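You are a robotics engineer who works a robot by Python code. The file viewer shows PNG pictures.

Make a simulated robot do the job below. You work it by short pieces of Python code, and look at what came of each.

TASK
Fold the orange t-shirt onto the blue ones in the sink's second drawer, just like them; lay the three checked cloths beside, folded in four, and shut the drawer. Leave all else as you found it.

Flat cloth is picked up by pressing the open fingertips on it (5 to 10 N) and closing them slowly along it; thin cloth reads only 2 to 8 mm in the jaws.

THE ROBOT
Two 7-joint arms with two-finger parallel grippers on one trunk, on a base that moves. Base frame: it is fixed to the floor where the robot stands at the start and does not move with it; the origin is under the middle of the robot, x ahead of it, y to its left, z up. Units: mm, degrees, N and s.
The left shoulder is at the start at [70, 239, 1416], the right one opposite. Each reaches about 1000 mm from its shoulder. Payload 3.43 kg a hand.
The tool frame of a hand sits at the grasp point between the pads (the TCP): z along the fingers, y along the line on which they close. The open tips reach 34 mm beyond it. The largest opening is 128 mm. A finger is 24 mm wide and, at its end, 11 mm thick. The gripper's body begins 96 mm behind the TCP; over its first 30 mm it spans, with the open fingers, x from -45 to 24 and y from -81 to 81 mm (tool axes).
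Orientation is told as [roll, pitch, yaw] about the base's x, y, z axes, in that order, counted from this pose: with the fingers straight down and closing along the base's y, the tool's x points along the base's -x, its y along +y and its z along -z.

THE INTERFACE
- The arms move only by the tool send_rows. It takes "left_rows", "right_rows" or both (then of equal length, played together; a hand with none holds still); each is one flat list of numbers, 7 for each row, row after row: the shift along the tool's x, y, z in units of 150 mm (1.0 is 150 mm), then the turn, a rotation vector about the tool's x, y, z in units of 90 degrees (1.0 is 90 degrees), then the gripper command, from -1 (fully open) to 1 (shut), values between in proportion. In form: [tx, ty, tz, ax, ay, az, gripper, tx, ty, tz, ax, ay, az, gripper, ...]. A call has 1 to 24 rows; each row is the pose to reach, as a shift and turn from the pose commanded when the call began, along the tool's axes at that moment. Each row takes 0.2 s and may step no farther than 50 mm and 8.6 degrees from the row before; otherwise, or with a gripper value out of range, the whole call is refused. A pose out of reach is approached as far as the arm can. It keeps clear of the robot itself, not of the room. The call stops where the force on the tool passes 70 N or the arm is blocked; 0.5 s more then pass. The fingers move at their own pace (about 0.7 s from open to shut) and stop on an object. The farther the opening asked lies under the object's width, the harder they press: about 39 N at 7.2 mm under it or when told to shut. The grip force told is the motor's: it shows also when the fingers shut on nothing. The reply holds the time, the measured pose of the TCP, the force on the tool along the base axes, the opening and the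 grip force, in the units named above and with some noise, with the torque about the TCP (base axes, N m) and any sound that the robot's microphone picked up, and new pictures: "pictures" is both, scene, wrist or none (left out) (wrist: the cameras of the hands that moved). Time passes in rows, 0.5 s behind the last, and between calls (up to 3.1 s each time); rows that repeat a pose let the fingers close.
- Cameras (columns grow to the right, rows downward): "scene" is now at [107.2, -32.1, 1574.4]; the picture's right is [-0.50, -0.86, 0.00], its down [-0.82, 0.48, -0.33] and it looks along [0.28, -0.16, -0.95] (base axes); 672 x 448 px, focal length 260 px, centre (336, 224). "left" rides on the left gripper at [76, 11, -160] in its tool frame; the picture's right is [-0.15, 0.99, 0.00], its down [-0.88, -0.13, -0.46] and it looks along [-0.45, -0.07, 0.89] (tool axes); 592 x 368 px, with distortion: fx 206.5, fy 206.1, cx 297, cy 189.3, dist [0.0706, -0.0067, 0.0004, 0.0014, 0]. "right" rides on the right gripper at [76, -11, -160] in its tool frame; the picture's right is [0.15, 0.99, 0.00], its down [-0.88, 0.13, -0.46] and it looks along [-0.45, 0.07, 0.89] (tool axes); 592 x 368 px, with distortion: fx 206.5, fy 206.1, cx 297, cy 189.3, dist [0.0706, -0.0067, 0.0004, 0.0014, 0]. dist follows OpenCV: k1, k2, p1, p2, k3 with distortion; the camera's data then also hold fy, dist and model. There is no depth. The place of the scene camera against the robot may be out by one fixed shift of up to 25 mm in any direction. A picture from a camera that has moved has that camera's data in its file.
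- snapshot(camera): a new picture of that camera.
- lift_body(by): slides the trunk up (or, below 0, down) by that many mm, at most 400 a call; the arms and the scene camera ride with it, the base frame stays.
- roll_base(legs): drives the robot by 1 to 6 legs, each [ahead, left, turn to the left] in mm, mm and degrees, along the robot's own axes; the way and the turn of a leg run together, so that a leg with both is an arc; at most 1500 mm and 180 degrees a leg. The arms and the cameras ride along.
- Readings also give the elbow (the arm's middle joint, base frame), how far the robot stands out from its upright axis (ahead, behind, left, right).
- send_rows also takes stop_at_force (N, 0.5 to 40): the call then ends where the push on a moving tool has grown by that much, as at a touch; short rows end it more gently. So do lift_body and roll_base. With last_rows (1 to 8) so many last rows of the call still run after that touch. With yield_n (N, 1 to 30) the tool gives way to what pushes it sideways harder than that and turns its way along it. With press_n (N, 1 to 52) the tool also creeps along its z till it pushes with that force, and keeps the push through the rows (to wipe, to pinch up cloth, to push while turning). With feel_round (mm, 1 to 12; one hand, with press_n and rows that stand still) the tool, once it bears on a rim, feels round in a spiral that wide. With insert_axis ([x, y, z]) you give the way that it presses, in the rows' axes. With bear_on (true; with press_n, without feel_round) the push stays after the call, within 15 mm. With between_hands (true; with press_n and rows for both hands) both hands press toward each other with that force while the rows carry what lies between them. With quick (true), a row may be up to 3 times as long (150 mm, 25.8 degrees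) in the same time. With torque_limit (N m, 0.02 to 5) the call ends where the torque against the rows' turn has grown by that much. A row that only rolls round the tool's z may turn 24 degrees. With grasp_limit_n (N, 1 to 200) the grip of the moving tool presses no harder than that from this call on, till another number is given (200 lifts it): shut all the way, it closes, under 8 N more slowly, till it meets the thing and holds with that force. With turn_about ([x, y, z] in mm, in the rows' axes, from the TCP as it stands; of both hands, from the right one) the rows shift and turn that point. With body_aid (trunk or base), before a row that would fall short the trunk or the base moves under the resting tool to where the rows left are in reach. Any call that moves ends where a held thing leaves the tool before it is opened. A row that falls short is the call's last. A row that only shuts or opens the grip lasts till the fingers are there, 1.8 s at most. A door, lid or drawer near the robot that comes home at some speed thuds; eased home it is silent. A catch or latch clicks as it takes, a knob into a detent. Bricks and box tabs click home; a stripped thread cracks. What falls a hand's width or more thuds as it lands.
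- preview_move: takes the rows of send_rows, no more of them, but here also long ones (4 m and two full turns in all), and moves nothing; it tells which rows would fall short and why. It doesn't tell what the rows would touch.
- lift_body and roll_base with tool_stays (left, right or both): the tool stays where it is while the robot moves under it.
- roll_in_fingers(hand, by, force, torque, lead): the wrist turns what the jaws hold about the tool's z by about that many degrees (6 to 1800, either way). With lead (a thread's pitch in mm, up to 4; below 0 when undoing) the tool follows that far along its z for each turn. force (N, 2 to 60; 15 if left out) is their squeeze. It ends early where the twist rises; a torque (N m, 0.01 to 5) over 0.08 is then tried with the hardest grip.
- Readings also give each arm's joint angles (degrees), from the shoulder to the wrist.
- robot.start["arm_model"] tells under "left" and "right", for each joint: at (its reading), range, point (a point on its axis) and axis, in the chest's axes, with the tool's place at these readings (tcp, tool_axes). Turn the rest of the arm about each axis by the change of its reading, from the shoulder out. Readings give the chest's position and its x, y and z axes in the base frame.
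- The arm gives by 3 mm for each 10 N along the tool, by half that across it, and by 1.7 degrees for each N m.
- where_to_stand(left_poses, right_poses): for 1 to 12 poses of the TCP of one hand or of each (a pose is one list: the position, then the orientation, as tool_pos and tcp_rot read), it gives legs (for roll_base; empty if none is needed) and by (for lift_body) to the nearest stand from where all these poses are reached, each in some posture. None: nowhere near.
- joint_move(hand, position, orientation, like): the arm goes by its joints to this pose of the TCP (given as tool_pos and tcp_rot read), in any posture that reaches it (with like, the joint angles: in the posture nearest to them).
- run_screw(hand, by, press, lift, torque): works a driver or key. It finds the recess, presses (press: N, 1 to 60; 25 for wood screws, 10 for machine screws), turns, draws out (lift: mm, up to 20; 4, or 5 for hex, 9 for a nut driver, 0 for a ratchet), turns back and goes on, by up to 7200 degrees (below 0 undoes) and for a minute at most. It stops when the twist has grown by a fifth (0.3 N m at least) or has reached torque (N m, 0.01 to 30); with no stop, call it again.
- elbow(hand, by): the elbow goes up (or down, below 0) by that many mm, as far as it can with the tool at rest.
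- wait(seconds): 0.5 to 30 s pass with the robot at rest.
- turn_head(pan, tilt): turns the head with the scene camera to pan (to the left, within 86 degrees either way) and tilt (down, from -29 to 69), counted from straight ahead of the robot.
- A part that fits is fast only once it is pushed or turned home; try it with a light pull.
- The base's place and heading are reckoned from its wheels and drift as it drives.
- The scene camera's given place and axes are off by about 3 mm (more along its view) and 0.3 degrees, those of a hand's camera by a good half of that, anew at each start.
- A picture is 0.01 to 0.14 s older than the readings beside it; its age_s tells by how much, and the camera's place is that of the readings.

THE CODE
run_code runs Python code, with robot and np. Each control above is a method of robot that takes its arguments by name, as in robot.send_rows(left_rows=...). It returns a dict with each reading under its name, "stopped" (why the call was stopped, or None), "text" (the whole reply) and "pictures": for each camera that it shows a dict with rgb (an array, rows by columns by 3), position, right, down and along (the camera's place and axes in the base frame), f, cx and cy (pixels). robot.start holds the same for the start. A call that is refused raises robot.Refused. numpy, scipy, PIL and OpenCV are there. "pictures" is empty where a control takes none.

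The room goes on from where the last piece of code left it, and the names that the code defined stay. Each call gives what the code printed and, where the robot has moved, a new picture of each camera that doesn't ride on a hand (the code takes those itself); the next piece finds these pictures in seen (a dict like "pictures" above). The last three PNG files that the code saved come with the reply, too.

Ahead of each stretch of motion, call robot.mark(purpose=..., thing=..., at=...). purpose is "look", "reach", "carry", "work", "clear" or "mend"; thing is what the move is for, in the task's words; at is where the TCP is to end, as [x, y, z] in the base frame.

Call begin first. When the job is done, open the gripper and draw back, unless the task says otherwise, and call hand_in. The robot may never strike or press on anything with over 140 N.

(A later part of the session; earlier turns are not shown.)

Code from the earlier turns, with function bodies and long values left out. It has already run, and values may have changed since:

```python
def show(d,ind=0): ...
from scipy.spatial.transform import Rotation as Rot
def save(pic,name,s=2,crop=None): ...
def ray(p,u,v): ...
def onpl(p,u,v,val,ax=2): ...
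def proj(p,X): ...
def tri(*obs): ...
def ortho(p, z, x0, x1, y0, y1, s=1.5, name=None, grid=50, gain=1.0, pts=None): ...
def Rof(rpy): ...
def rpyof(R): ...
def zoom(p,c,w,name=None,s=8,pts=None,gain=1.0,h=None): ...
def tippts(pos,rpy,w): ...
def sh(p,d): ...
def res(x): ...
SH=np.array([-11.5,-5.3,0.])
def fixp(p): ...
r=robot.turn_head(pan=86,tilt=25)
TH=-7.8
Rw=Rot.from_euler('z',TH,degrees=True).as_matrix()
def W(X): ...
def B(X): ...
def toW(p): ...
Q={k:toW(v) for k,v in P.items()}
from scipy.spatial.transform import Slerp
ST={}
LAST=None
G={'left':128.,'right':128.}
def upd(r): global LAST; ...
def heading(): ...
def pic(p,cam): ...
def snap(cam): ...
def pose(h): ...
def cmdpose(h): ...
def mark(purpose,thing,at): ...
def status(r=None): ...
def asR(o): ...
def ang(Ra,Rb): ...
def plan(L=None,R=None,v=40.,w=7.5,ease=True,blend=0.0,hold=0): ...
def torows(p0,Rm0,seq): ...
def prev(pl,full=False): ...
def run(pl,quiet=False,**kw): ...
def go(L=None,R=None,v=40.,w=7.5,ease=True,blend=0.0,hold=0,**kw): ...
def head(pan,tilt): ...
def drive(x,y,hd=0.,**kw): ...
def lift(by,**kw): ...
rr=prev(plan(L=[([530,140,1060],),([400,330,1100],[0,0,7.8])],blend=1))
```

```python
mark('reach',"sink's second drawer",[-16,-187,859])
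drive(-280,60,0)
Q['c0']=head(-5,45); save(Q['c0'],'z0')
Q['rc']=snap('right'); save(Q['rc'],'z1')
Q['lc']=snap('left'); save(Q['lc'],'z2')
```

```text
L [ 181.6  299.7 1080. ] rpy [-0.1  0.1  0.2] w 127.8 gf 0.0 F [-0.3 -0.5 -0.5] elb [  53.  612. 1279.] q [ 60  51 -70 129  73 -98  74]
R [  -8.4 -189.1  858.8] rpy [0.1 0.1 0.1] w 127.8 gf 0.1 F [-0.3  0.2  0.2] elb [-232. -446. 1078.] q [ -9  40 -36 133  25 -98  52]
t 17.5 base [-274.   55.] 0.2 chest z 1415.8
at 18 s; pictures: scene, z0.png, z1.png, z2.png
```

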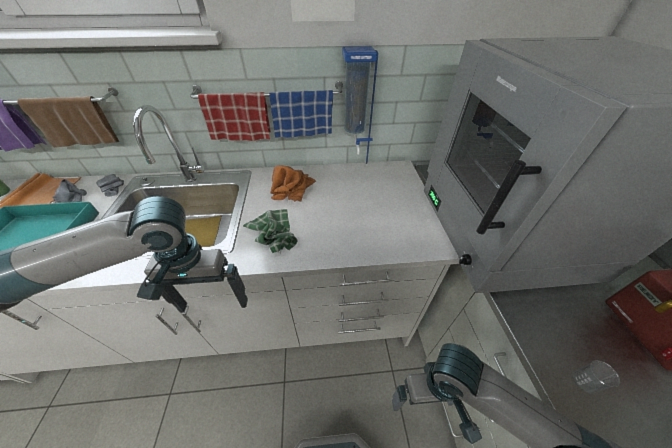

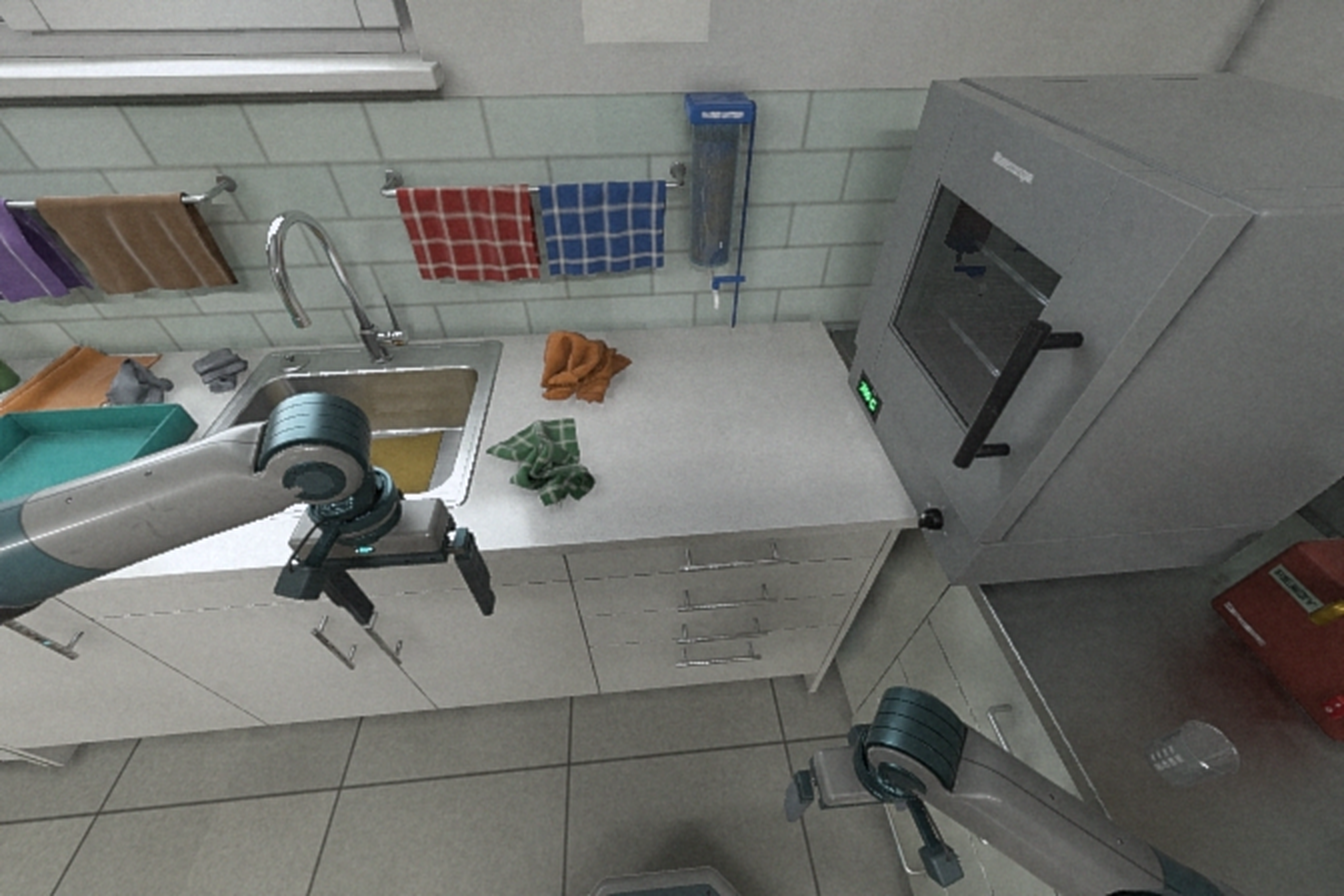

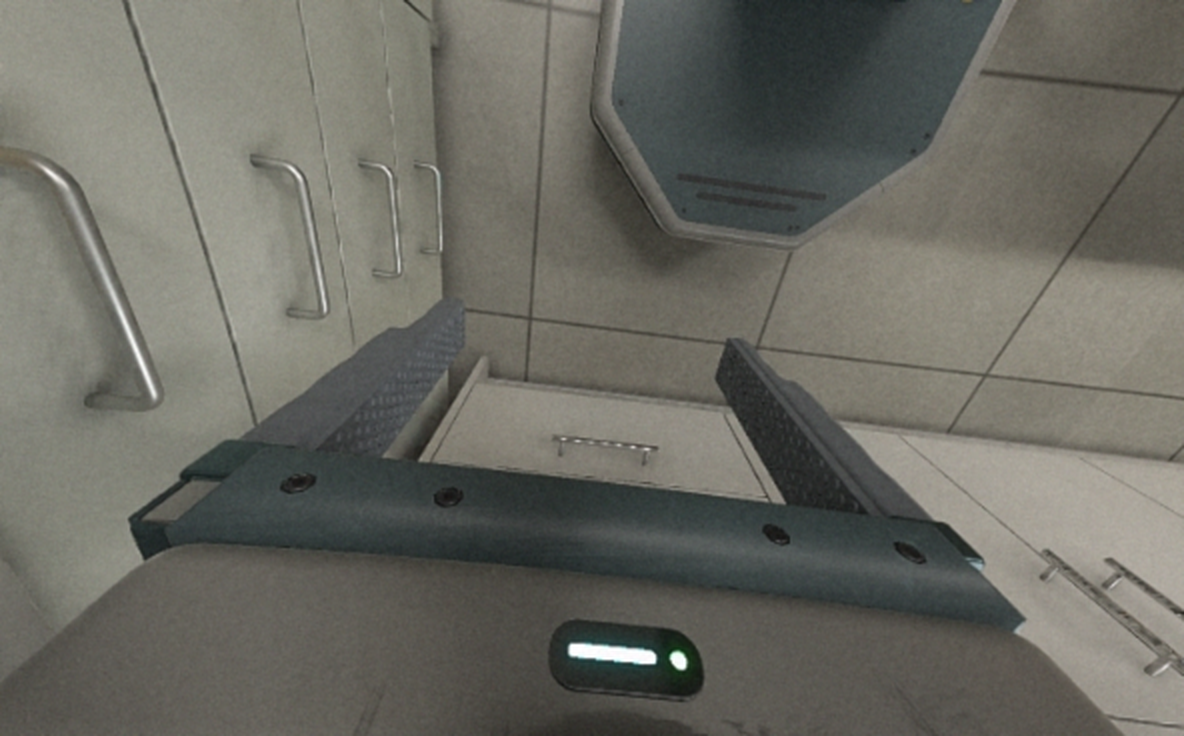

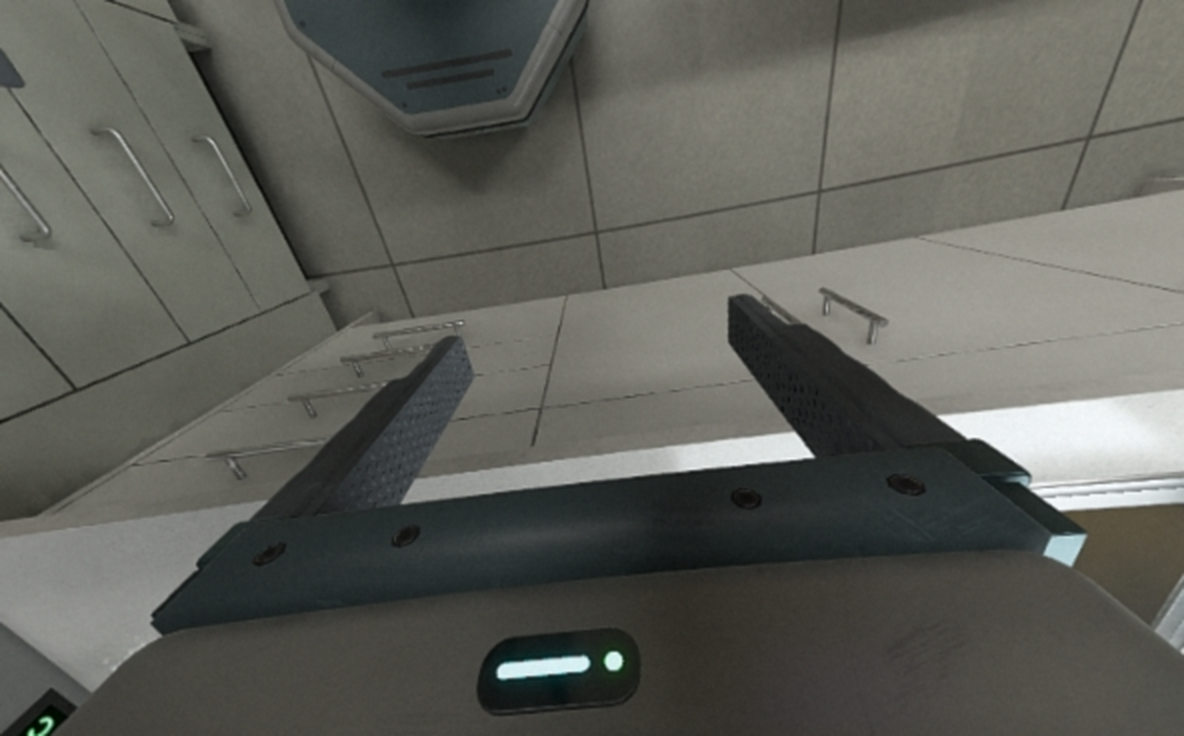

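```python
print('h2 right end',tri((Q['c0'],772/2,599/2),(Q['lc'],289/2,399/2)),tri((Q['c0'],772/2,599/2),(Q['lc'],289/2,399/2),(Q['r0'],287,168.5)))
print('h2 left end',tri((Q['c0'],679/2,609/2),(Q['b0'],338.3,384.5)))
print('h2 post foot',tri((Q['c0'],765/2,584/2),(Q['lc'],313/2,416/2),(Q['r0'],291,189)))
print('h1 right end',tri((Q['c0'],784/2,561/2),(Q['lc'],208/2,457/2),(Q['r0'],281,212)))
print('green A',tri((Q['c0'],487/2,451/2),(Q['l0'],476,172)))
print('right counter edge',[onpl(Q['c0'],*uv,z).round() for z in (860,900) for uv in [(983/2,590/2),(1100/2,810/2)]])
def Rax(z,y):
    z=np.array(z,float); z/=np.linalg.norm(z); y=np.array(y,float); y-=z*(y@z); y/=np.linalg.norm(y); return np.stack([np.cross(y,z),y,z],1)
t=np.radians(35); RH=Rax([np.cos(t),0,-np.sin(t)],[0,0,-1]); print(rpyof(RH))
HB=np.array([358,-110,666.]); HG=HB-18*RH[:,2]
print(robot.where_to_stand(right_poses=[list(B(HG))+list(rpyof(Rw@RH)),list(B(HG-[380,0,0]))+list(rpyof(Rw@RH))])['text'])
prev(plan(R=[(HG-70*RH[:,2],RH,40),(HG,),(HG-[380,0,0],)]));
```

```text
h2 right end (array([ 358.3, -194.4,  678.7]), [array([-0. , -0.3]), array([ 0. , -0.3])]) (array([ 363.2, -204.6,  663.6]), [array([1.7, 0.3]), array([ 0.8, -1. ]), array([1.9, 3.1])])
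h2 left end (array([364. , -10.4, 655. ]), [array([-0.4, -0. ]), array([0.5, 0.1])])
h2 post foot (array([ 401.6, -191.2,  658.7]), [array([-0.2,  0.1]), array([-0.2, -0.5]), array([-0.6,  1. ])])
h1 right end (array([ 363.1, -206.3,  805.4]), [array([ 1.8, -0.3]), array([ 1.7, -1.5]), array([2.9, 2.8])])
green A (array([564.3, 327. , 927.1]), [array([-0.1, -0.1]), array([-0.4, -0.3])])
right counter edge [array([ 249., -488.,  860.]), array([ -45., -480.,  860.]), array([ 229., -459.,  900.]), array([ -49., -452.,  900.])]
[-5.50000000e+01  1.27222187e-14  9.00000000e+01]
legs: []
by: -100.0
every row is in reach
at 18 s; pictures: scene
```

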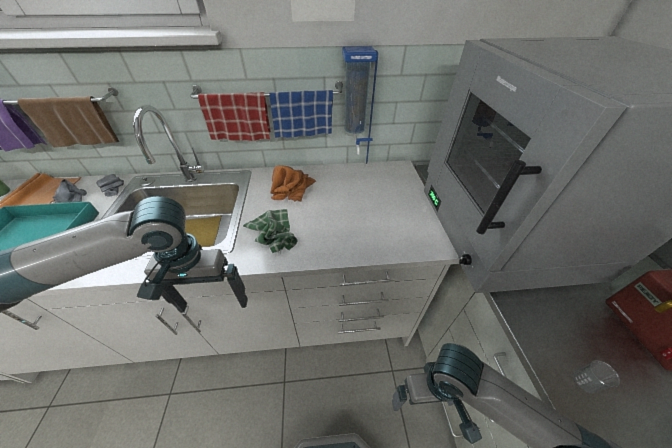

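```python
HB=np.array([362,-105,665.]); HG=HB-18*RH[:,2]
mark('reach',"sink's second drawer",HG)
go(R=[(HG-65*RH[:,2],RH,44)])
Q['rd']=snap('right'); zoom(Q['rd'],(296,184),592,'z0',s=2,h=368,pts=[HB,HB+[0,100,0],HB-[0,100,0]])
```

```text
> right joints allow a turn about the tool's z of: [240.0, -230.0]
L [ 180.9  300.3 1080.2] rpy [-0.1  0.   0.2] w 127.8 gf 0.1 F [-0.4 -0.8 -0.1] elb [  53.  612. 1279.] q [ 60  51 -70 130  73 -98  74]
R [ 294.3 -104.8  713.4] rpy [-54.7   0.2  90.2] w 43.9 gf 0.2 F [1.5 0.6 1.1] elb [ -47. -339. 1047.] q [ 22  26 -78  76 -37 -51  13]
t 22.7 base [-274.   55.] 0.2 chest z 1415.9
at 23 s; pictures: scene, z0.png
```

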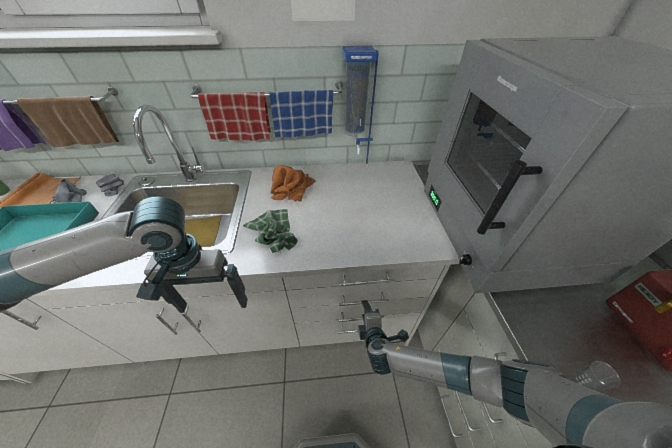

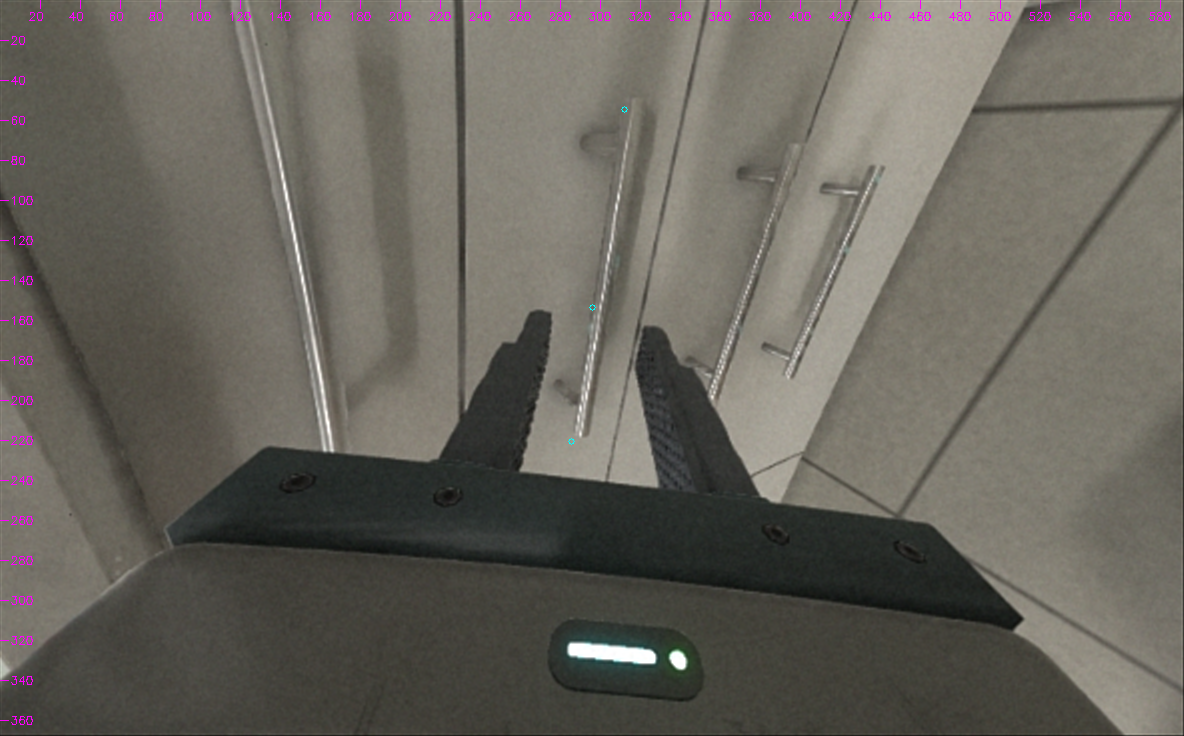

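```python
print('h2 right end',tri((Q['rd'],319.5,48.5),(Q['lc'],289/2,399/2)),tri((Q['rd'],319.5,48.5),(Q['r0'],287,168.5)))
print('h2 left end',tri((Q['rd'],291,218),(Q['b0'],338.3,384.5)),tri((Q['rd'],291,218),(Q['c0'],679/2,609/2)))
print('post foot',tri((Q['rd'],291,71),(Q['lc'],313/2,416/2),(Q['r0'],291,189)))
for x in(358,362):print([onpl(Q['rd'],*uv,x,0).round(1) for uv in[(319.5,48.5),(291,218)]])
print('gaps',[onpl(Q['rd'],*uv,398,0).round(1) for uv in[(230,20),(231,200),(350,10),(305,235)]])
```

```text
h2 right end (array([ 368.2, -213.6,  654.8]), [array([-1.8, -2. ]), array([ 0.6, -0.7])]) (array([ 359.4, -210.2,  659.7]), [array([-0.5,  1.1]), array([-0.4, -0.3])])
h2 left end (array([362.9,  -7.9, 656.7]), [array([-0.4, -0.8]), array([-0.3,  0.4])]) (array([359.6, -11. , 660.1]), [array([-0.8, -0.8]), array([-0.2,  0.4])])
post foot (array([ 401.1, -190.2,  660.3]), [array([0.8, 0.1]), array([-0.3, -0.5]), array([0. , 1.2])])
[array([ 358. , -210.8,  660.5]), array([358. , -10.6, 659.7])]
[array([ 362. , -211.5,  657.3]), array([362. ,  -7. , 656.5])]
gaps [array([ 398. , -216.8,  732.1]), array([398. , -33.3, 731.7]), array([ 398. , -258.7,  593.1]), array([398. ,  78.1, 584.9])]
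at 23 s; pictures: none, as the robot has not moved
```

```python
HB=np.array([360,-110,659.]); HG=HB-15*RH[:,2]
mark('reach',"sink's second drawer",HG)
go(R=[(HG,RH,38)],v=25,quiet=True)
go(R=[(None,None,0)],hold=1)
if ST['right_grip_width']>5:
    mark('work',"sink's second drawer",HG-[280,0,0])
    go(R=[(HG-[280,0,0],)],v=20,yield_n=8)
```

```text
> right joints allow a turn about the tool's z of: [260.0, -230.0]
L [ 180.8  300.4 1080.1] rpy [-0.1  0.   0.2] w 127.8 gf 0.1 F [-0.5 -0.6 -0.2] elb [  53.  612. 1279.] q [ 60  51 -70 130  73 -98  74]
R [ 348.6 -110.5  669.6] rpy [-55.4   0.2  90. ] w 11.6 gf 39.3 F [ 3.3 -0.   4.6] elb [ -21. -281. 1040.] q [ 25  18 -77  55 -44 -40  22]
t 24.7 base [-274.   55.] 0.2 chest z 1415.9
  > right joints allow a turn about the tool's z of: [160.0, -230.0]
L [ 180.9  299.9 1080.4] rpy [-0.1  0.   0.2] w 127.8 gf 0.0 F [ 0.5 -0.3 -0.4] elb [  53.  612. 1279.] q [ 60  51 -70 129  73 -98  74]
R [  70.4 -113.9  669.7] rpy [-55.3   0.3  90.1] w 11.6 gf 38.4 F [ 6.4 -4.4  5.1] elb [-197. -360. 1025.] q [  0  29 -77  83 -60 -60  24]
t 28.5 base [-274.   55.] 0.2 chest z 1416.0
at 28 s; pictures: scene
```

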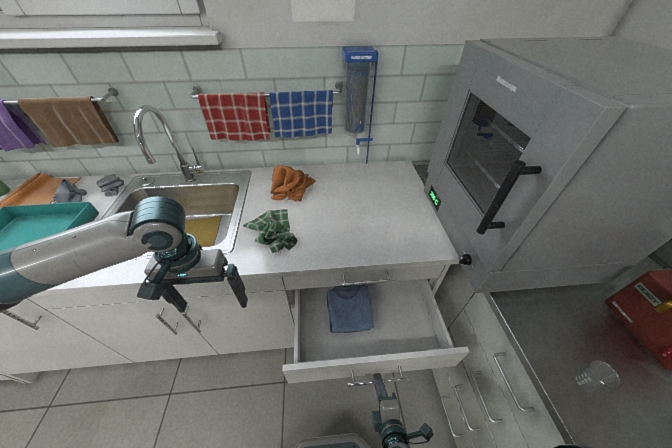

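```python
Q['d0']=snap('scene'); zoom(Q['d0'],(370,325),220,'z0',s=5,h=130,gain=1.5)
ortho(Q['d0'],625,50,600,-450,250,s=1.6,name='z1',gain=1.6)
Q['ld']=snap('left'); save(Q['ld'],'z2')
```

```text
at 28 s; pictures: z0.png, z1.png, z2.png
```

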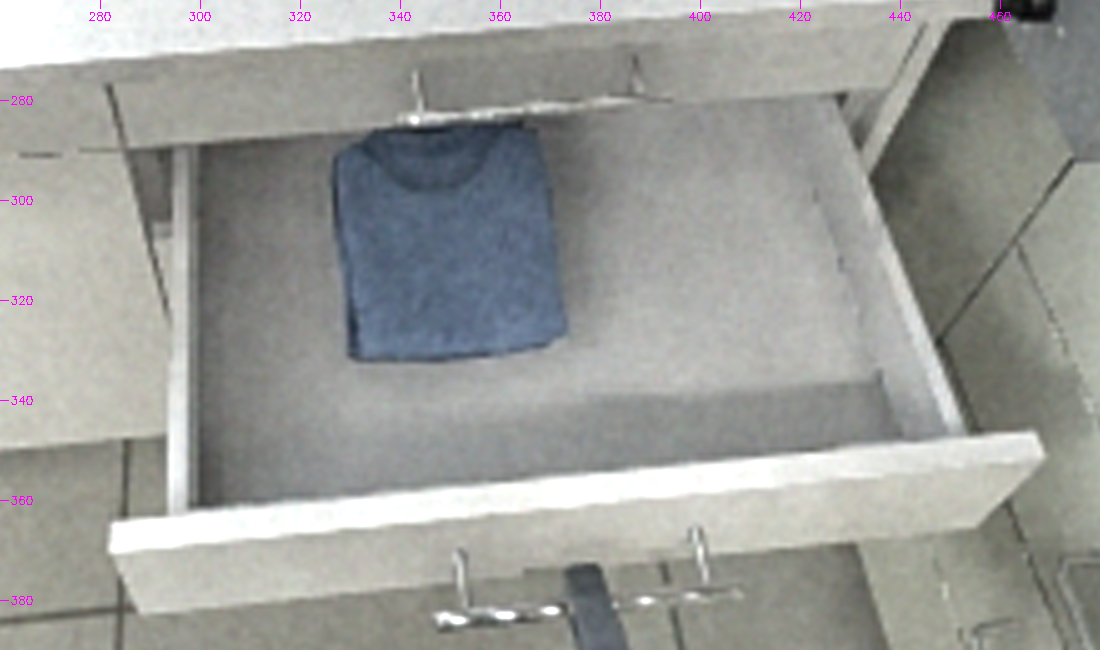

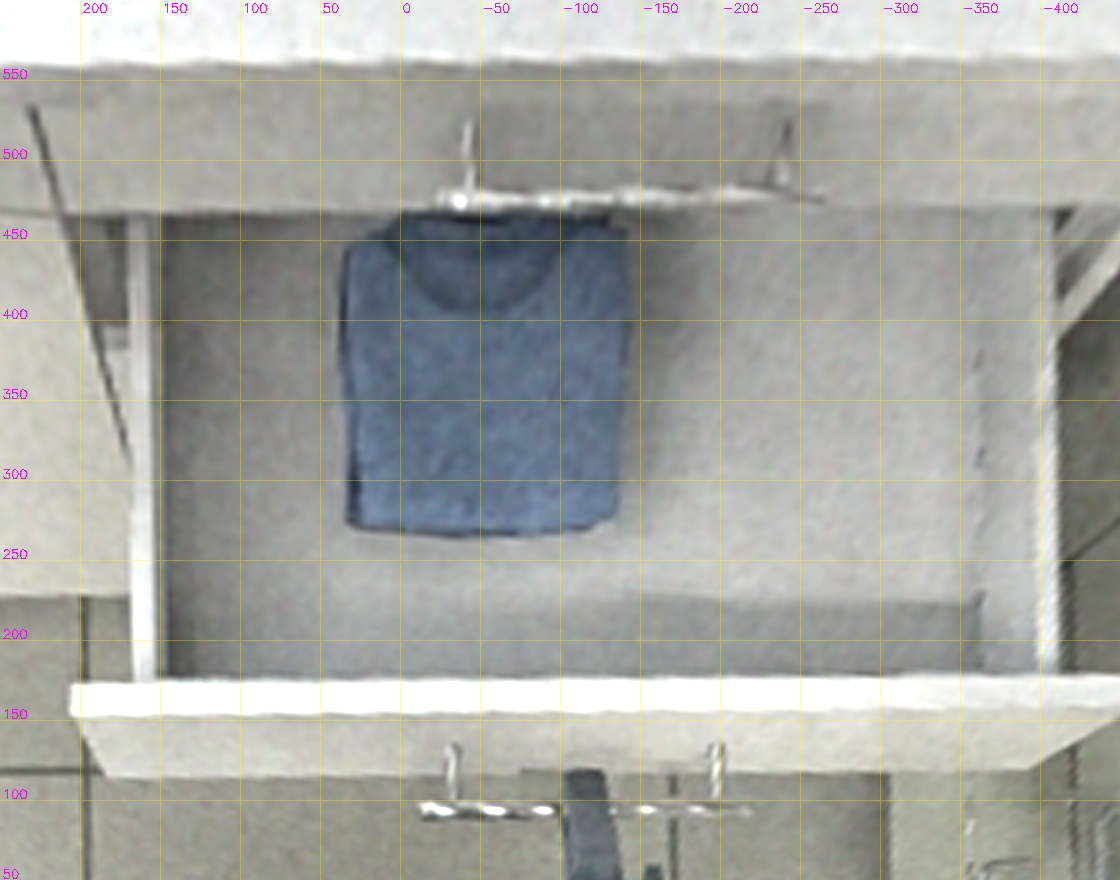

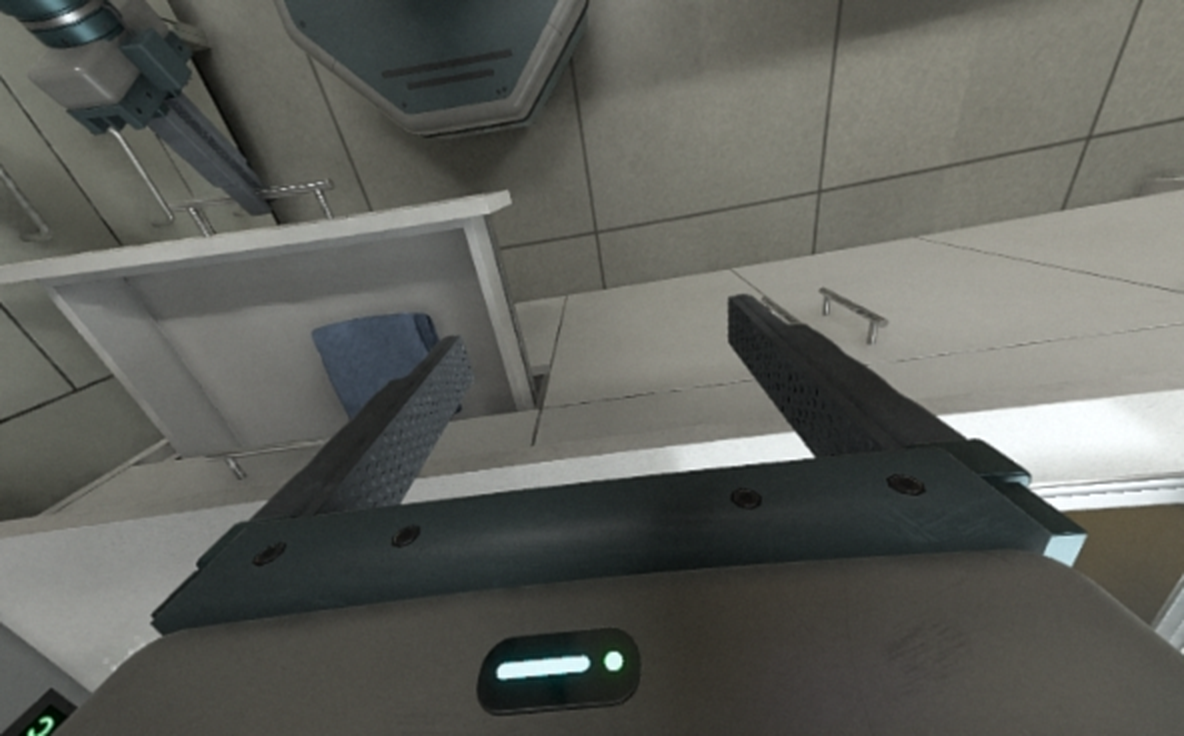

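```python
p,Rm=pose('right')
mark('work',"sink's second drawer",p-[170,0,0])
go(R=[(p-[170,2,0],)],v=12,stop_at_force=10)
```

```text
> right joints allow a turn about the tool's z of: [140.0, -230.0]
L [ 181.   299.8 1080.3] rpy [-0.1  0.   0.2] w 127.8 gf 0.1 F [ 0.2 -0.5 -0.4] elb [  53.  612. 1279.] q [ 60  51 -70 129  73 -98  74]
R [ -99.4 -116.2  669.7] rpy [-54.8   0.   90.6] w 11.6 gf 38.9 F [ 5.7 -0.1 -4.2] elb [-285. -366. 1036.] q [-13  30 -82  83 -72 -70  32]
t 35.8 base [-274.   55.] 0.2 chest z 1415.8
at 36 s; pictures: scene
```

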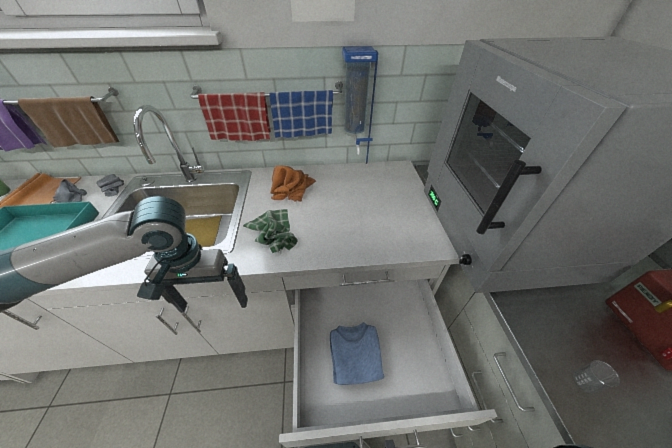

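```python
def avgsnap(cam,n=4):
    ps=[snap(cam) for _ in range(n)]; p=dict(ps[-1]); p['rgb']=np.mean([q['rgb'].astype(float) for q in ps],0).round().astype(np.uint8); return p
Q['e0']=avgsnap('scene'); zoom(Q['e0'],(357,355),90,'z0',s=10,h=90,gain=1.3)
Q['le']=avgsnap('left'); zoom(Q['le'],(160,100),320,'z1',s=4,h=200,gain=1.3)
Q['re']=snap('right'); save(Q['re'],'z2')
```

```text
at 36 s; pictures: z0.png, z1.png, z2.png
```

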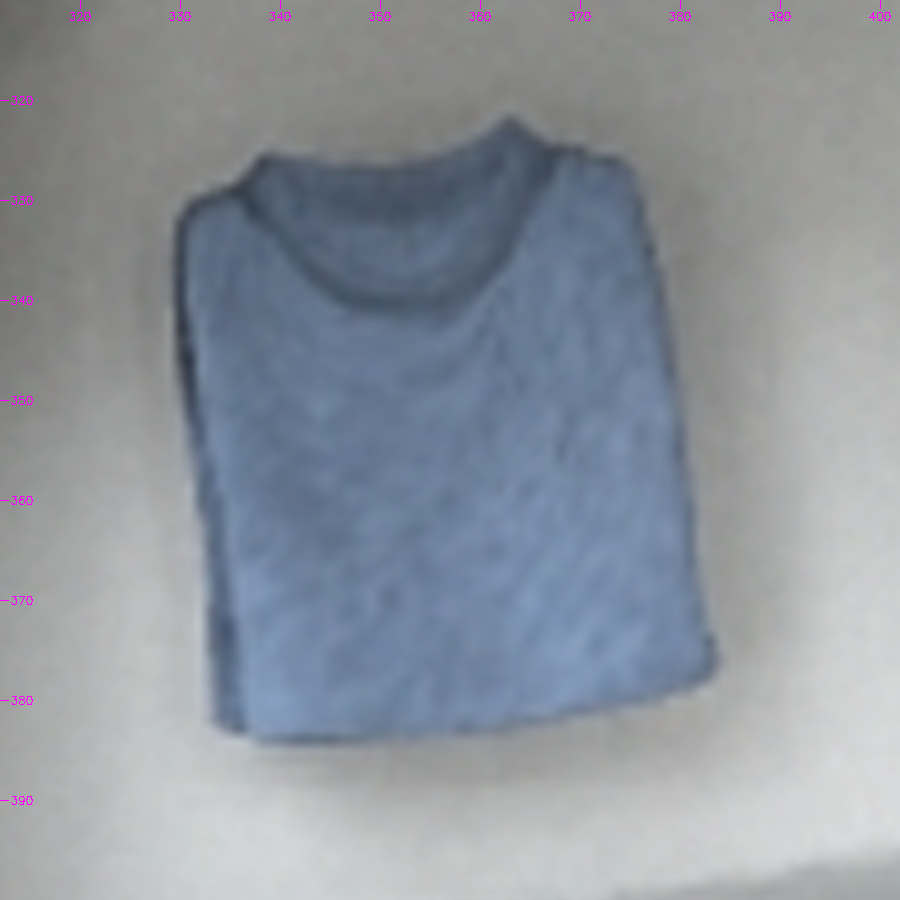

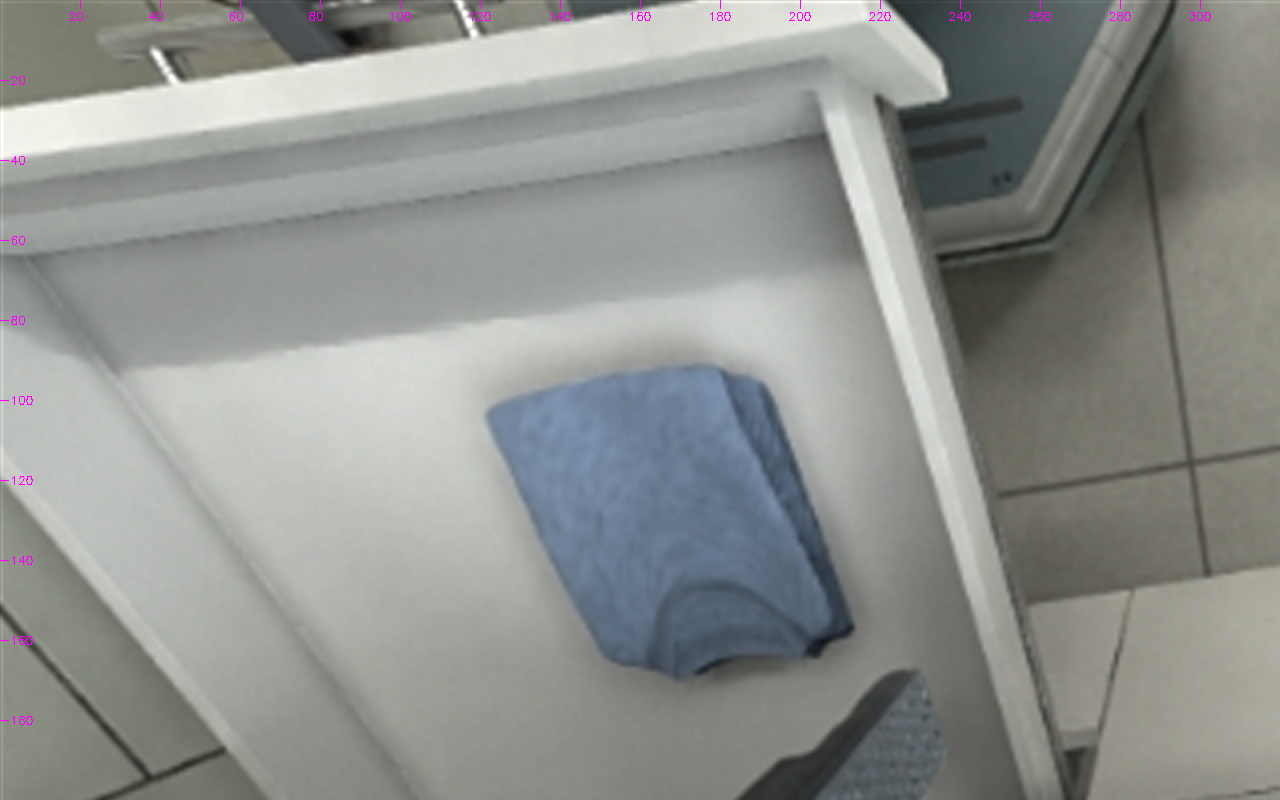

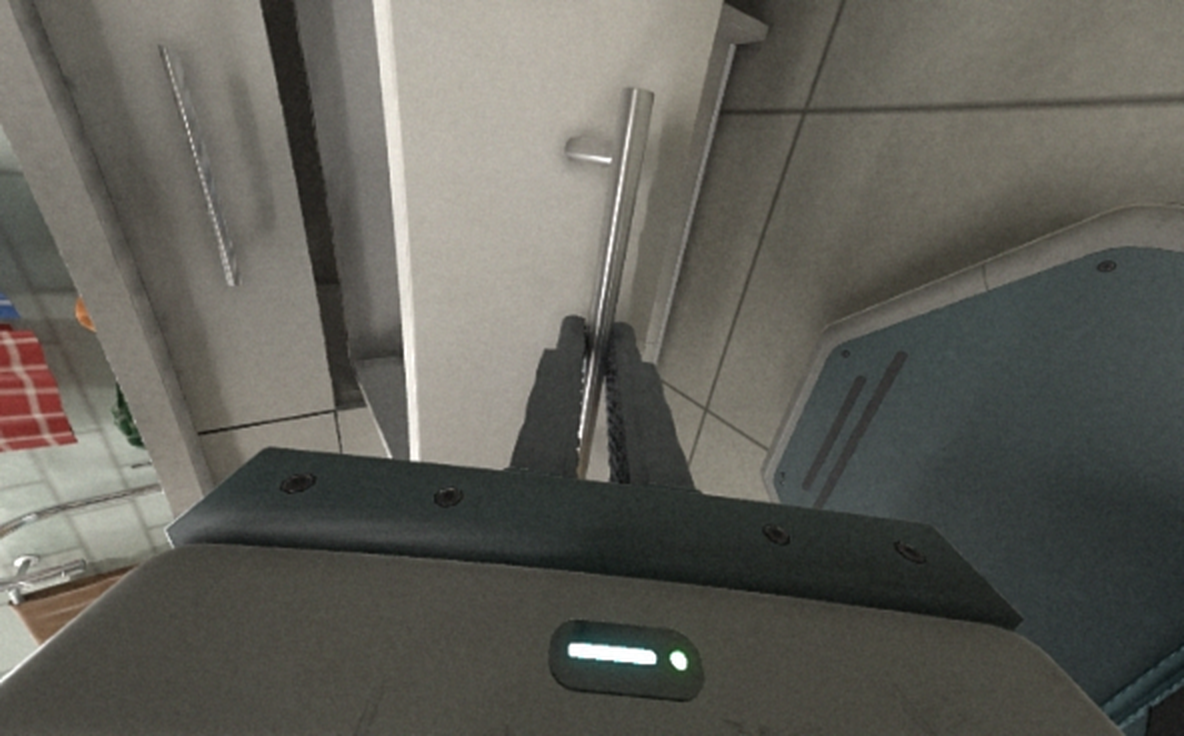

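```python
for nm,a,b in [('near right',(383.8,377.5),(121.8,103)),('near left',(337,384),(180,91.5)),('far right',(375,326.5),(152,164.5)),('far left',(330.5,331),(208,155.5)),('neck R',(363,321.8),(170,170)),('neck front',(352,340.8),(177,145)),('lower near left',(333.5,382.5),(191.5,95.5))]:
    print(nm,tri((Q['e0'],*a),(Q['le'],*b)))
for z in (605,615,625): print(z,'floor front right',onpl(Q['le'],6,63,z).round(),'front left',onpl(Q['le'],205,34,z).round())
print('front top left', tri((Q['e0'],279,434.5),(Q['le'],236.5,24)))
print('column', [onpl(Q['re'],*uv,z).round() for z in (220,240) for uv in [(1184/2,650/2),(1125/2,722/2),(848/2,353/2),(1106/2,265/2)]])
print('column r0', [onpl(Q['rc'],*uv,z).round() for z in (220,240) for uv in [(800/2,0),(880/2,0),(672/2,235/2)]])
Q['e1']=head(-5,60); save(Q['e1'],'z0')
```

```text
near right (array([  96.6, -132.3,  657.9]), [array([ 0.1, -0.5]), array([ 0.1, -0.6])])
near left (array([ 88.8,  21.4, 663.6]), [array([ 0.1, -0.2]), array([ 0.1, -0.3])])
far right (array([ 260.1, -133.4,  664.7]), [array([-0. ,  0.2]), array([0. , 0.2])])
far left (array([255.6,  31.4, 666. ]), [array([-0.1,  0.5]), array([-0.1,  0.6])])
neck R (array([283. , -92.6, 662.5]), [array([-0.,  0.]), array([0., 0.])])
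neck front (array([215.7, -42.3, 664.1]), [array([-0.1,  0.4]), array([-0. ,  0.5])])
lower near left (array([100.5,  32. , 634.9]), [array([ 0.1, -0.1]), array([ 0. , -0.2])])
605 floor front right [ -15. -390.  605.] front left [-22. 103. 605.]
615 floor front right [ -13. -379.  615.] front left [-20. 106. 615.]
625 floor front right [ -11. -368.  625.] front left [-18. 110. 625.]
front top left (array([-20.7, 196. , 658.4]), [array([ 0.7, -1. ]), array([ 0.5, -1.4])])
column [array([-337.,   91.,  220.]), array([-348.,  179.,  220.]), array([-31., -31., 220.]), array([-168., -171.,  220.]), array([-333.,   80.,  240.]), array([-343.,  166.,  240.]), array([-38., -37., 240.]), array([-170., -172.,  240.])]
column r0 [array([-323.,   59.,  220.]), array([-335.,  169.,  220.]), array([  5., -42., 220.]), array([-317.,   53.,  240.]), array([-329.,  160.,  240.]), array([  3., -46., 240.])]
at 37 s; pictures: scene, z0.png
```

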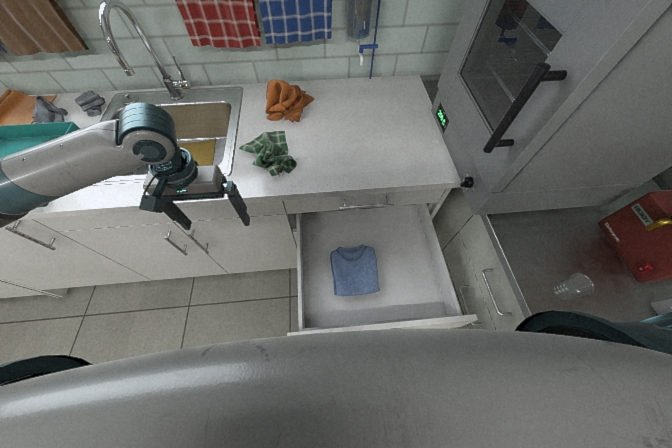

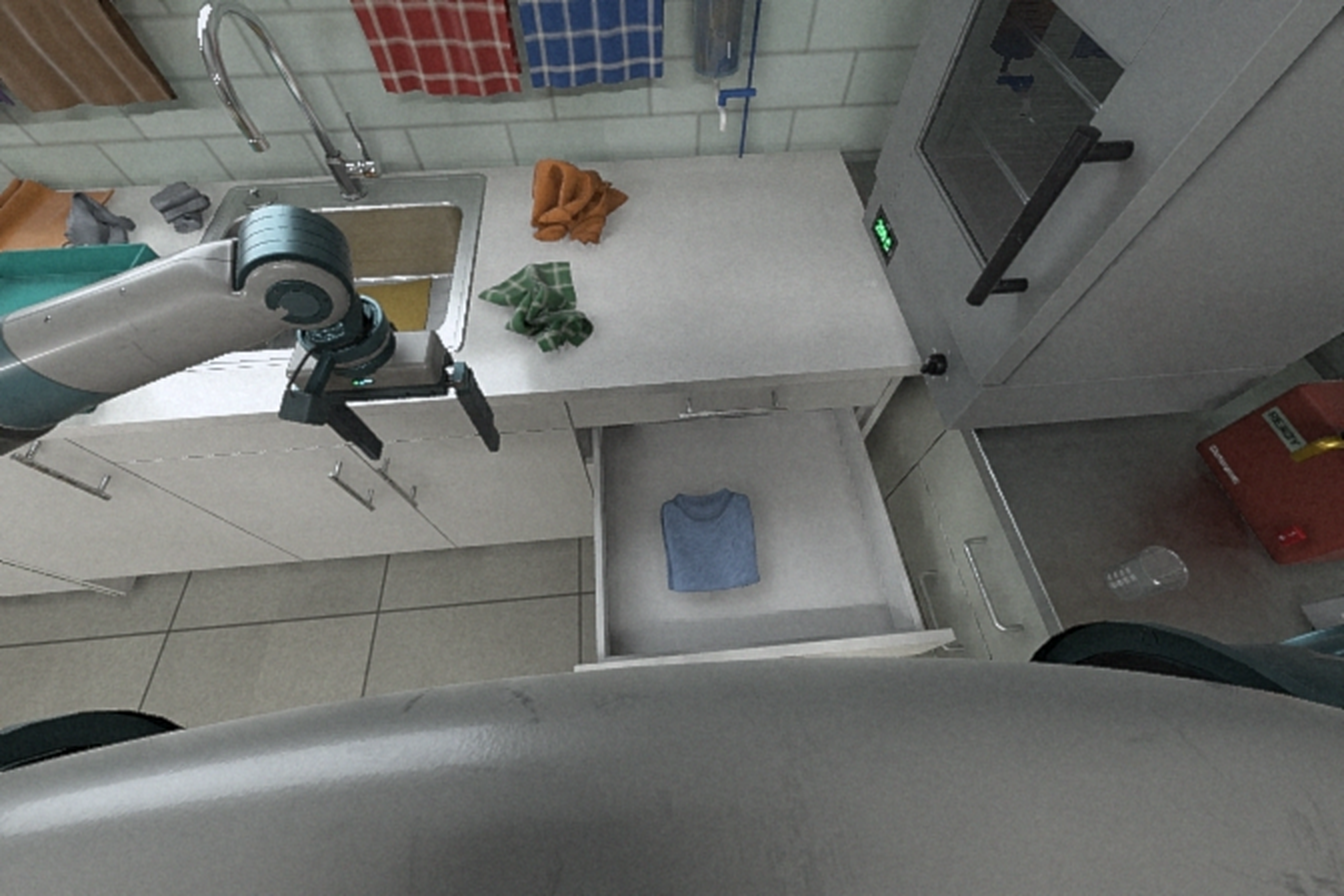

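```python
p,Rm=pose('right')
pl=plan(R=[(p,Rm,44),(p-32*Rm[:,2],Rm,44),(p+[-20,-15,150],Rm,60),([126,-195,1060],[0,-25,15],90)],blend=0.4)
rr=prev(pl)
if 'every row' in rr['text']:
    mark('clear',"sink's second drawer",[126,-195,1060]); run(pl)
print('spout',tri((Q['c0'],301/2,325/2),(Q['a1'],852/2,446/2),(Q['a0'],341/2,490/2)))
print('spout top',tri((Q['c0'],290/2,212/2),(Q['a1'],908/2,354/2),(Q['b0'],238/2,275/2)))
print('lever',tri((Q['c0'],386/2,293/2),(Q['a1'],948/2,458/2),(Q['b0'],359/2,361/2)))
```

```text
right hand would fall short: row 12, 13, 14, 15, 16, 17, 18 (row 12: joint 4 at its end (1 is at the shoulder); short by 26.0 mm and 6.0 degrees; the last pose is in reach with the trunk moved by -350.0 mm; with body_aid the robot looks for a place from which the rows are in reach)
spout (array([ 697.6,  607.4, 1120.2]), [array([2.5, 1. ]), array([-0.8,  0.1]), array([-1.7, -1.7])])
spout top (array([ 835.1,  626.2, 1256.1]), [array([-1. ,  1.8]), array([ 6.2, -0.6]), array([-5.1,  1.7])])
lever (array([ 889.4,  545.1, 1073.5]), [array([0.5, 0.8]), array([ 1.2, -0.5]), array([-1.2,  0.2])])
at 37 s; pictures: scene
```

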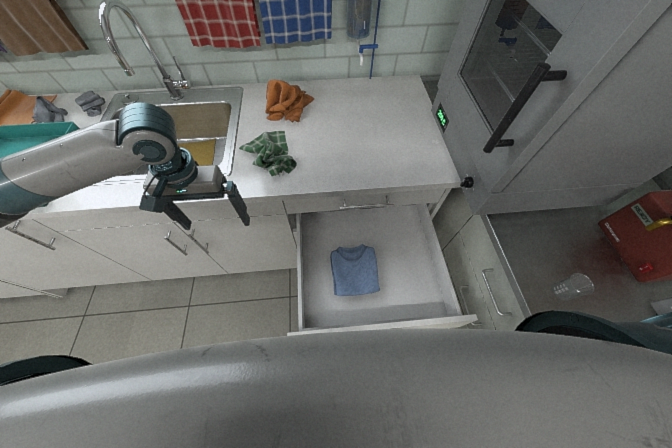

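```python
AM=robot.start['arm_model']
def chest(base=None,z=None):
    if base is None and z is None: return W(ST['chest position']), Rw.T@np.array(ST['chest axes']).T
    b=ST['robot x, y, heading']; cur=W([b[0],b[1],0])
    if base is None: base=(cur[0],cur[1],b[2]-TH)
    Rz=Rot.from_euler('z',base[2],degrees=True).as_matrix()
    return np.array([base[0],base[1],z or ST['chest position'][2]])+Rz@[4,-2,0],Rz
def fk(h,q,ch):
    m=AM[h]; Rm=np.eye(3); t=np.zeros(3); pts=[]; axs=[]
    for i in range(7):
        p=np.array(m['point'][i]); a=np.array(m['axis'][i]); pts.append(Rm@p+t); axs.append(Rm@a)
        Ri=Rot.from_rotvec(a/np.linalg.norm(a)*np.radians(q[i]-m['at'][i])).as_matrix()
        t=t+Rm@(p-Ri@p); Rm=Rm@Ri
    c,Rc=ch
    return c+Rc@(Rm@np.array(m['tcp'])+t), Rc@Rm@np.array(m['tool_axes']).T, np.array(pts)@Rc.T+c, np.array(axs)@Rc.T
def ikstep(h,q,p,Rm,ch,it=30,k=0.02):
    lo,hi=np.array(AM[h]['range']).T; q=np.array(q,float)
    for _ in range(it):
        x,Rx,pts,axs=fk(h,q,ch)
        e=np.r_[(p-x)/300,Rot.from_matrix(Rm@Rx.T).as_rotvec()]
        if np.linalg.norm(e)<2e-3: break
        J=np.vstack([np.cross(axs,x-pts).T/300,axs.T])
        m=np.minimum(q-lo,hi-q); Wi=np.diag(np.clip(m/25,0.05,1))
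        dq=Wi@J.T@np.linalg.solve(J@Wi@J.T+1e-3*np.eye(6),e)
        dq*=min(1,0.3/np.abs(dq).max())
        q=np.clip(q+np.degrees(dq),lo+2,hi-2)
    x,Rx,pts,axs=fk(h,q,ch)
    return q,np.linalg.norm(p-x),ang(Rm,Rx),pts
def sim(pl,ch=None,q0=None,every=4):
    ch=ch or chest(); out={}
    for h,s in pl.items():
        q=np.array(ST[h+'_joint angles'] if q0 is None else q0[h])
        for i,(p,Rm,g) in enumerate(s):
            q,e,a,pts=ikstep(h,q,p,Rm,ch)
            if (every and i%every==0) or i==len(s)-1 or e>3: print(h[0],i,p.round(),'err %.0f %.0f'%(e,a),'elb',pts[3].round(),'sw %.0f'%np.linalg.norm(pts[5]-pts[1]),q.round().astype(int))
        out[h]=q
    return out
for h in('left','right'):
    x,Rx,pts,axs=fk(h,ST[h+'_joint angles'],chest()); print(x.round(),pose(h)[0].round(),pts[3].round(),W(ST[h+'_elbow']).round())
p,Rm=pose('right')
pl=plan(R=[(p,Rm,44),(p-32*Rm[:,2],Rm,44),(p+[-20,-10,130],Rm,60),([80,-160,900],[-35,-15,55],70),([230,-190,1060],[0,-25,15],90)],blend=0.4)
sim(pl);
```

```text
[ 178.  301. 1082.] [ 181.  300. 1080.] [  53.  613. 1279.] [  53.  612. 1279.]
[-101. -115.  671.] [ -99. -116.  670.] [-285. -365. 1037.] [-285. -366. 1036.]
r 0 [-100. -116.  670.] err 0 0 elb [-285. -365. 1037.] sw 620 [-13  30 -83  83 -72 -69  32]
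r 4 [-120. -125.  783.] err 0 0 elb [-306. -425. 1078.] sw 512 [-18  39 -83 107 -71 -77  19]
r 8 [   0. -146.  860.] err 0 0 elb [-256. -441. 1079.] sw 397 [-11  41 -69 129 -42 -83  13]
r 12 [ 120. -168.  943.] err 0 0 elb [-170. -431. 1069.] sw 341 [  2  39 -47 139  -4 -96  16]
r 16 [ 218. -188. 1047.] err 0 0 elb [ -76. -418. 1082.] sw 360 [  16   35  -23  136   33 -105   27]
r 17 [ 230. -190. 1060.] err 0 0 elb [ -64. -415. 1085.] sw 368 [  18   35  -21  134   36 -106   29]
at 37 s; pictures: none, as the robot has not moved
```

```python
pl=plan(R=[(p,Rm,44),(p-32*Rm[:,2],Rm,44),(p+[-20,-10,130],Rm,60),([100,-160,900],[-35,-10,55],70),([230,-190,1050],[0,-15,15],90)],blend=0.4)
rr=prev(pl)
if 'every row' in rr['text']:
    mark('clear',"sink's second drawer",[230,-190,1050]); run(pl)
    Q['rf']=snap('right'); save(Q['rf'],'z0')
```

```text
every row is in reach
  > right joints allow a turn about the tool's z of: [140.0, -230.0]
L [ 180.9  299.8 1080.4] rpy [-0.1  0.   0.2] w 127.8 gf 0.0 F [-0.2  0.1 -0.2] elb [  53.  612. 1279.] q [ 60  51 -70 130  73 -98  74]
R [ 231.6 -189.  1048. ] rpy [  0.3 -14.8  15. ] w 88.4 gf 0.1 F [ 0.6  0.3 -0.3] elb [ -27. -420. 1104.] q [  25   36  -27  129   44 -112   33]
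t 42.2 base [-274.   55.] 0.2 chest z 1415.3
at 42 s; pictures: scene, z0.png
```

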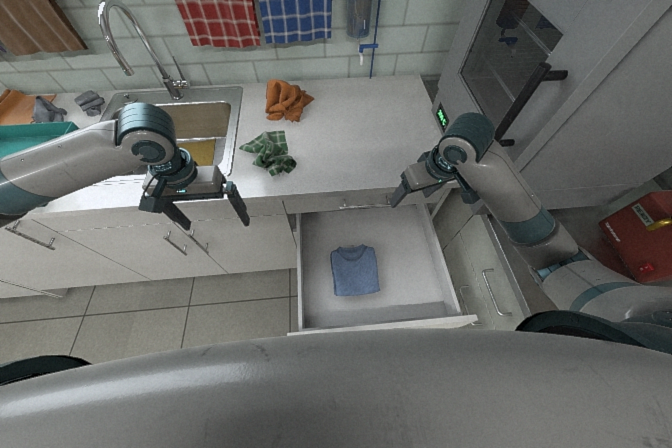

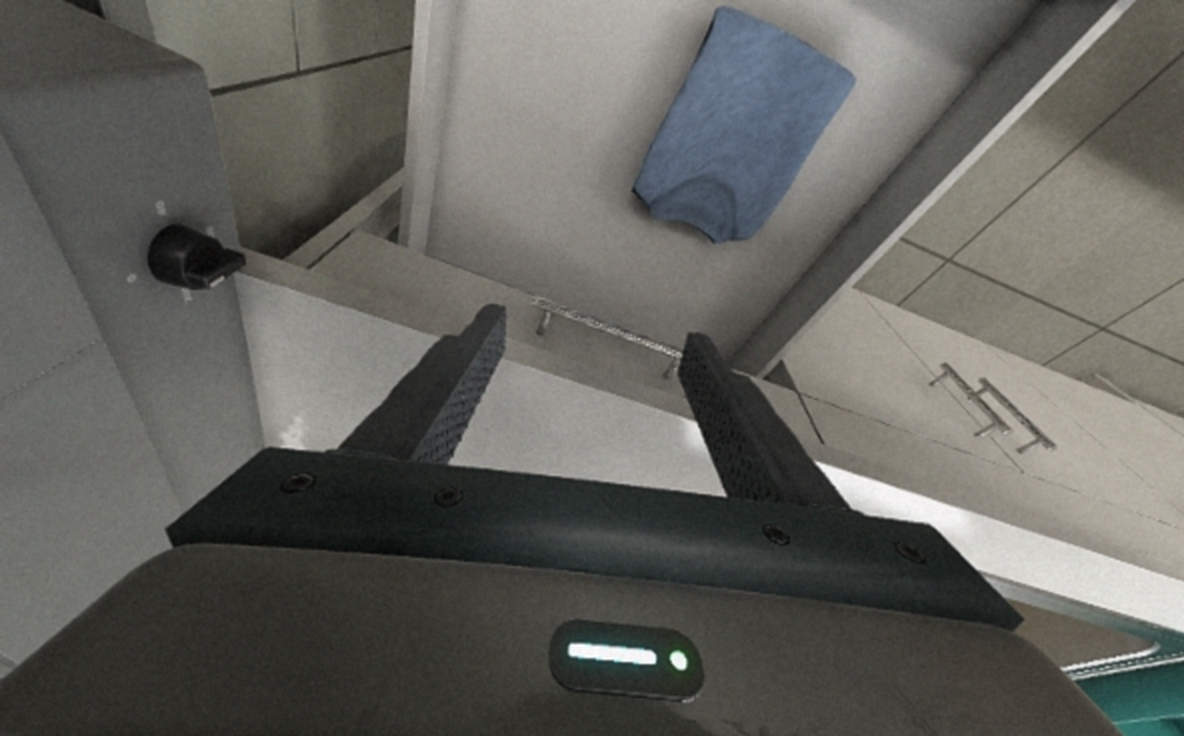

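```python
def legs_to(pts):
    b=ST['robot x, y, heading']; cur=W([b[0],b[1],0]); h=b[2]-TH; out=[]
    for x,y,hd in pts:
        t=hd-h; d=Rot.from_euler('z',-h-t/2,degrees=True).apply(np.array([x,y,0])-cur)
        out.append([float(d[0]),float(d[1]),float(t)]); cur=np.array([x,y,0.]); h=hd
    return out
def drive(*pts,**kw):
    r=upd(robot.roll_base(legs=legs_to(pts),**kw)); status(r); return pic(r['pictures']['scene'],'scene')
mark('reach','orange t-shirt',[546,380,1080])
drive((-110,290,-12),(30,350,-25))
Q['g0']=head(8,45); save(Q['g0'],'z0')
Q['lg']=snap('left'); save(Q['lg'],'z1')
Q['rg']=snap('right'); save(Q['rg'],'z2')
```

```text
L [ 541.1  391.4 1080.8] rpy [ -0.1   0.  -24.3] w 127.8 gf 0.1 F [ 0.1 -0.1  0. ] elb [ 555.  728. 1279.] q [ 60  51 -70 130  73 -98  74]
R [ 384.6  -74.9 1048.6] rpy [  0.3 -15.   -9.5] w 88.4 gf 0.1 F [ 0.5 -0.1 -0.5] elb [  54. -177. 1104.] q [  25   36  -27  129   44 -112   33]
t 46.0 base [ 28. 359.] -24.5 chest z 1415.4
at 47 s; pictures: scene, z0.png, z1.png, z2.png
```

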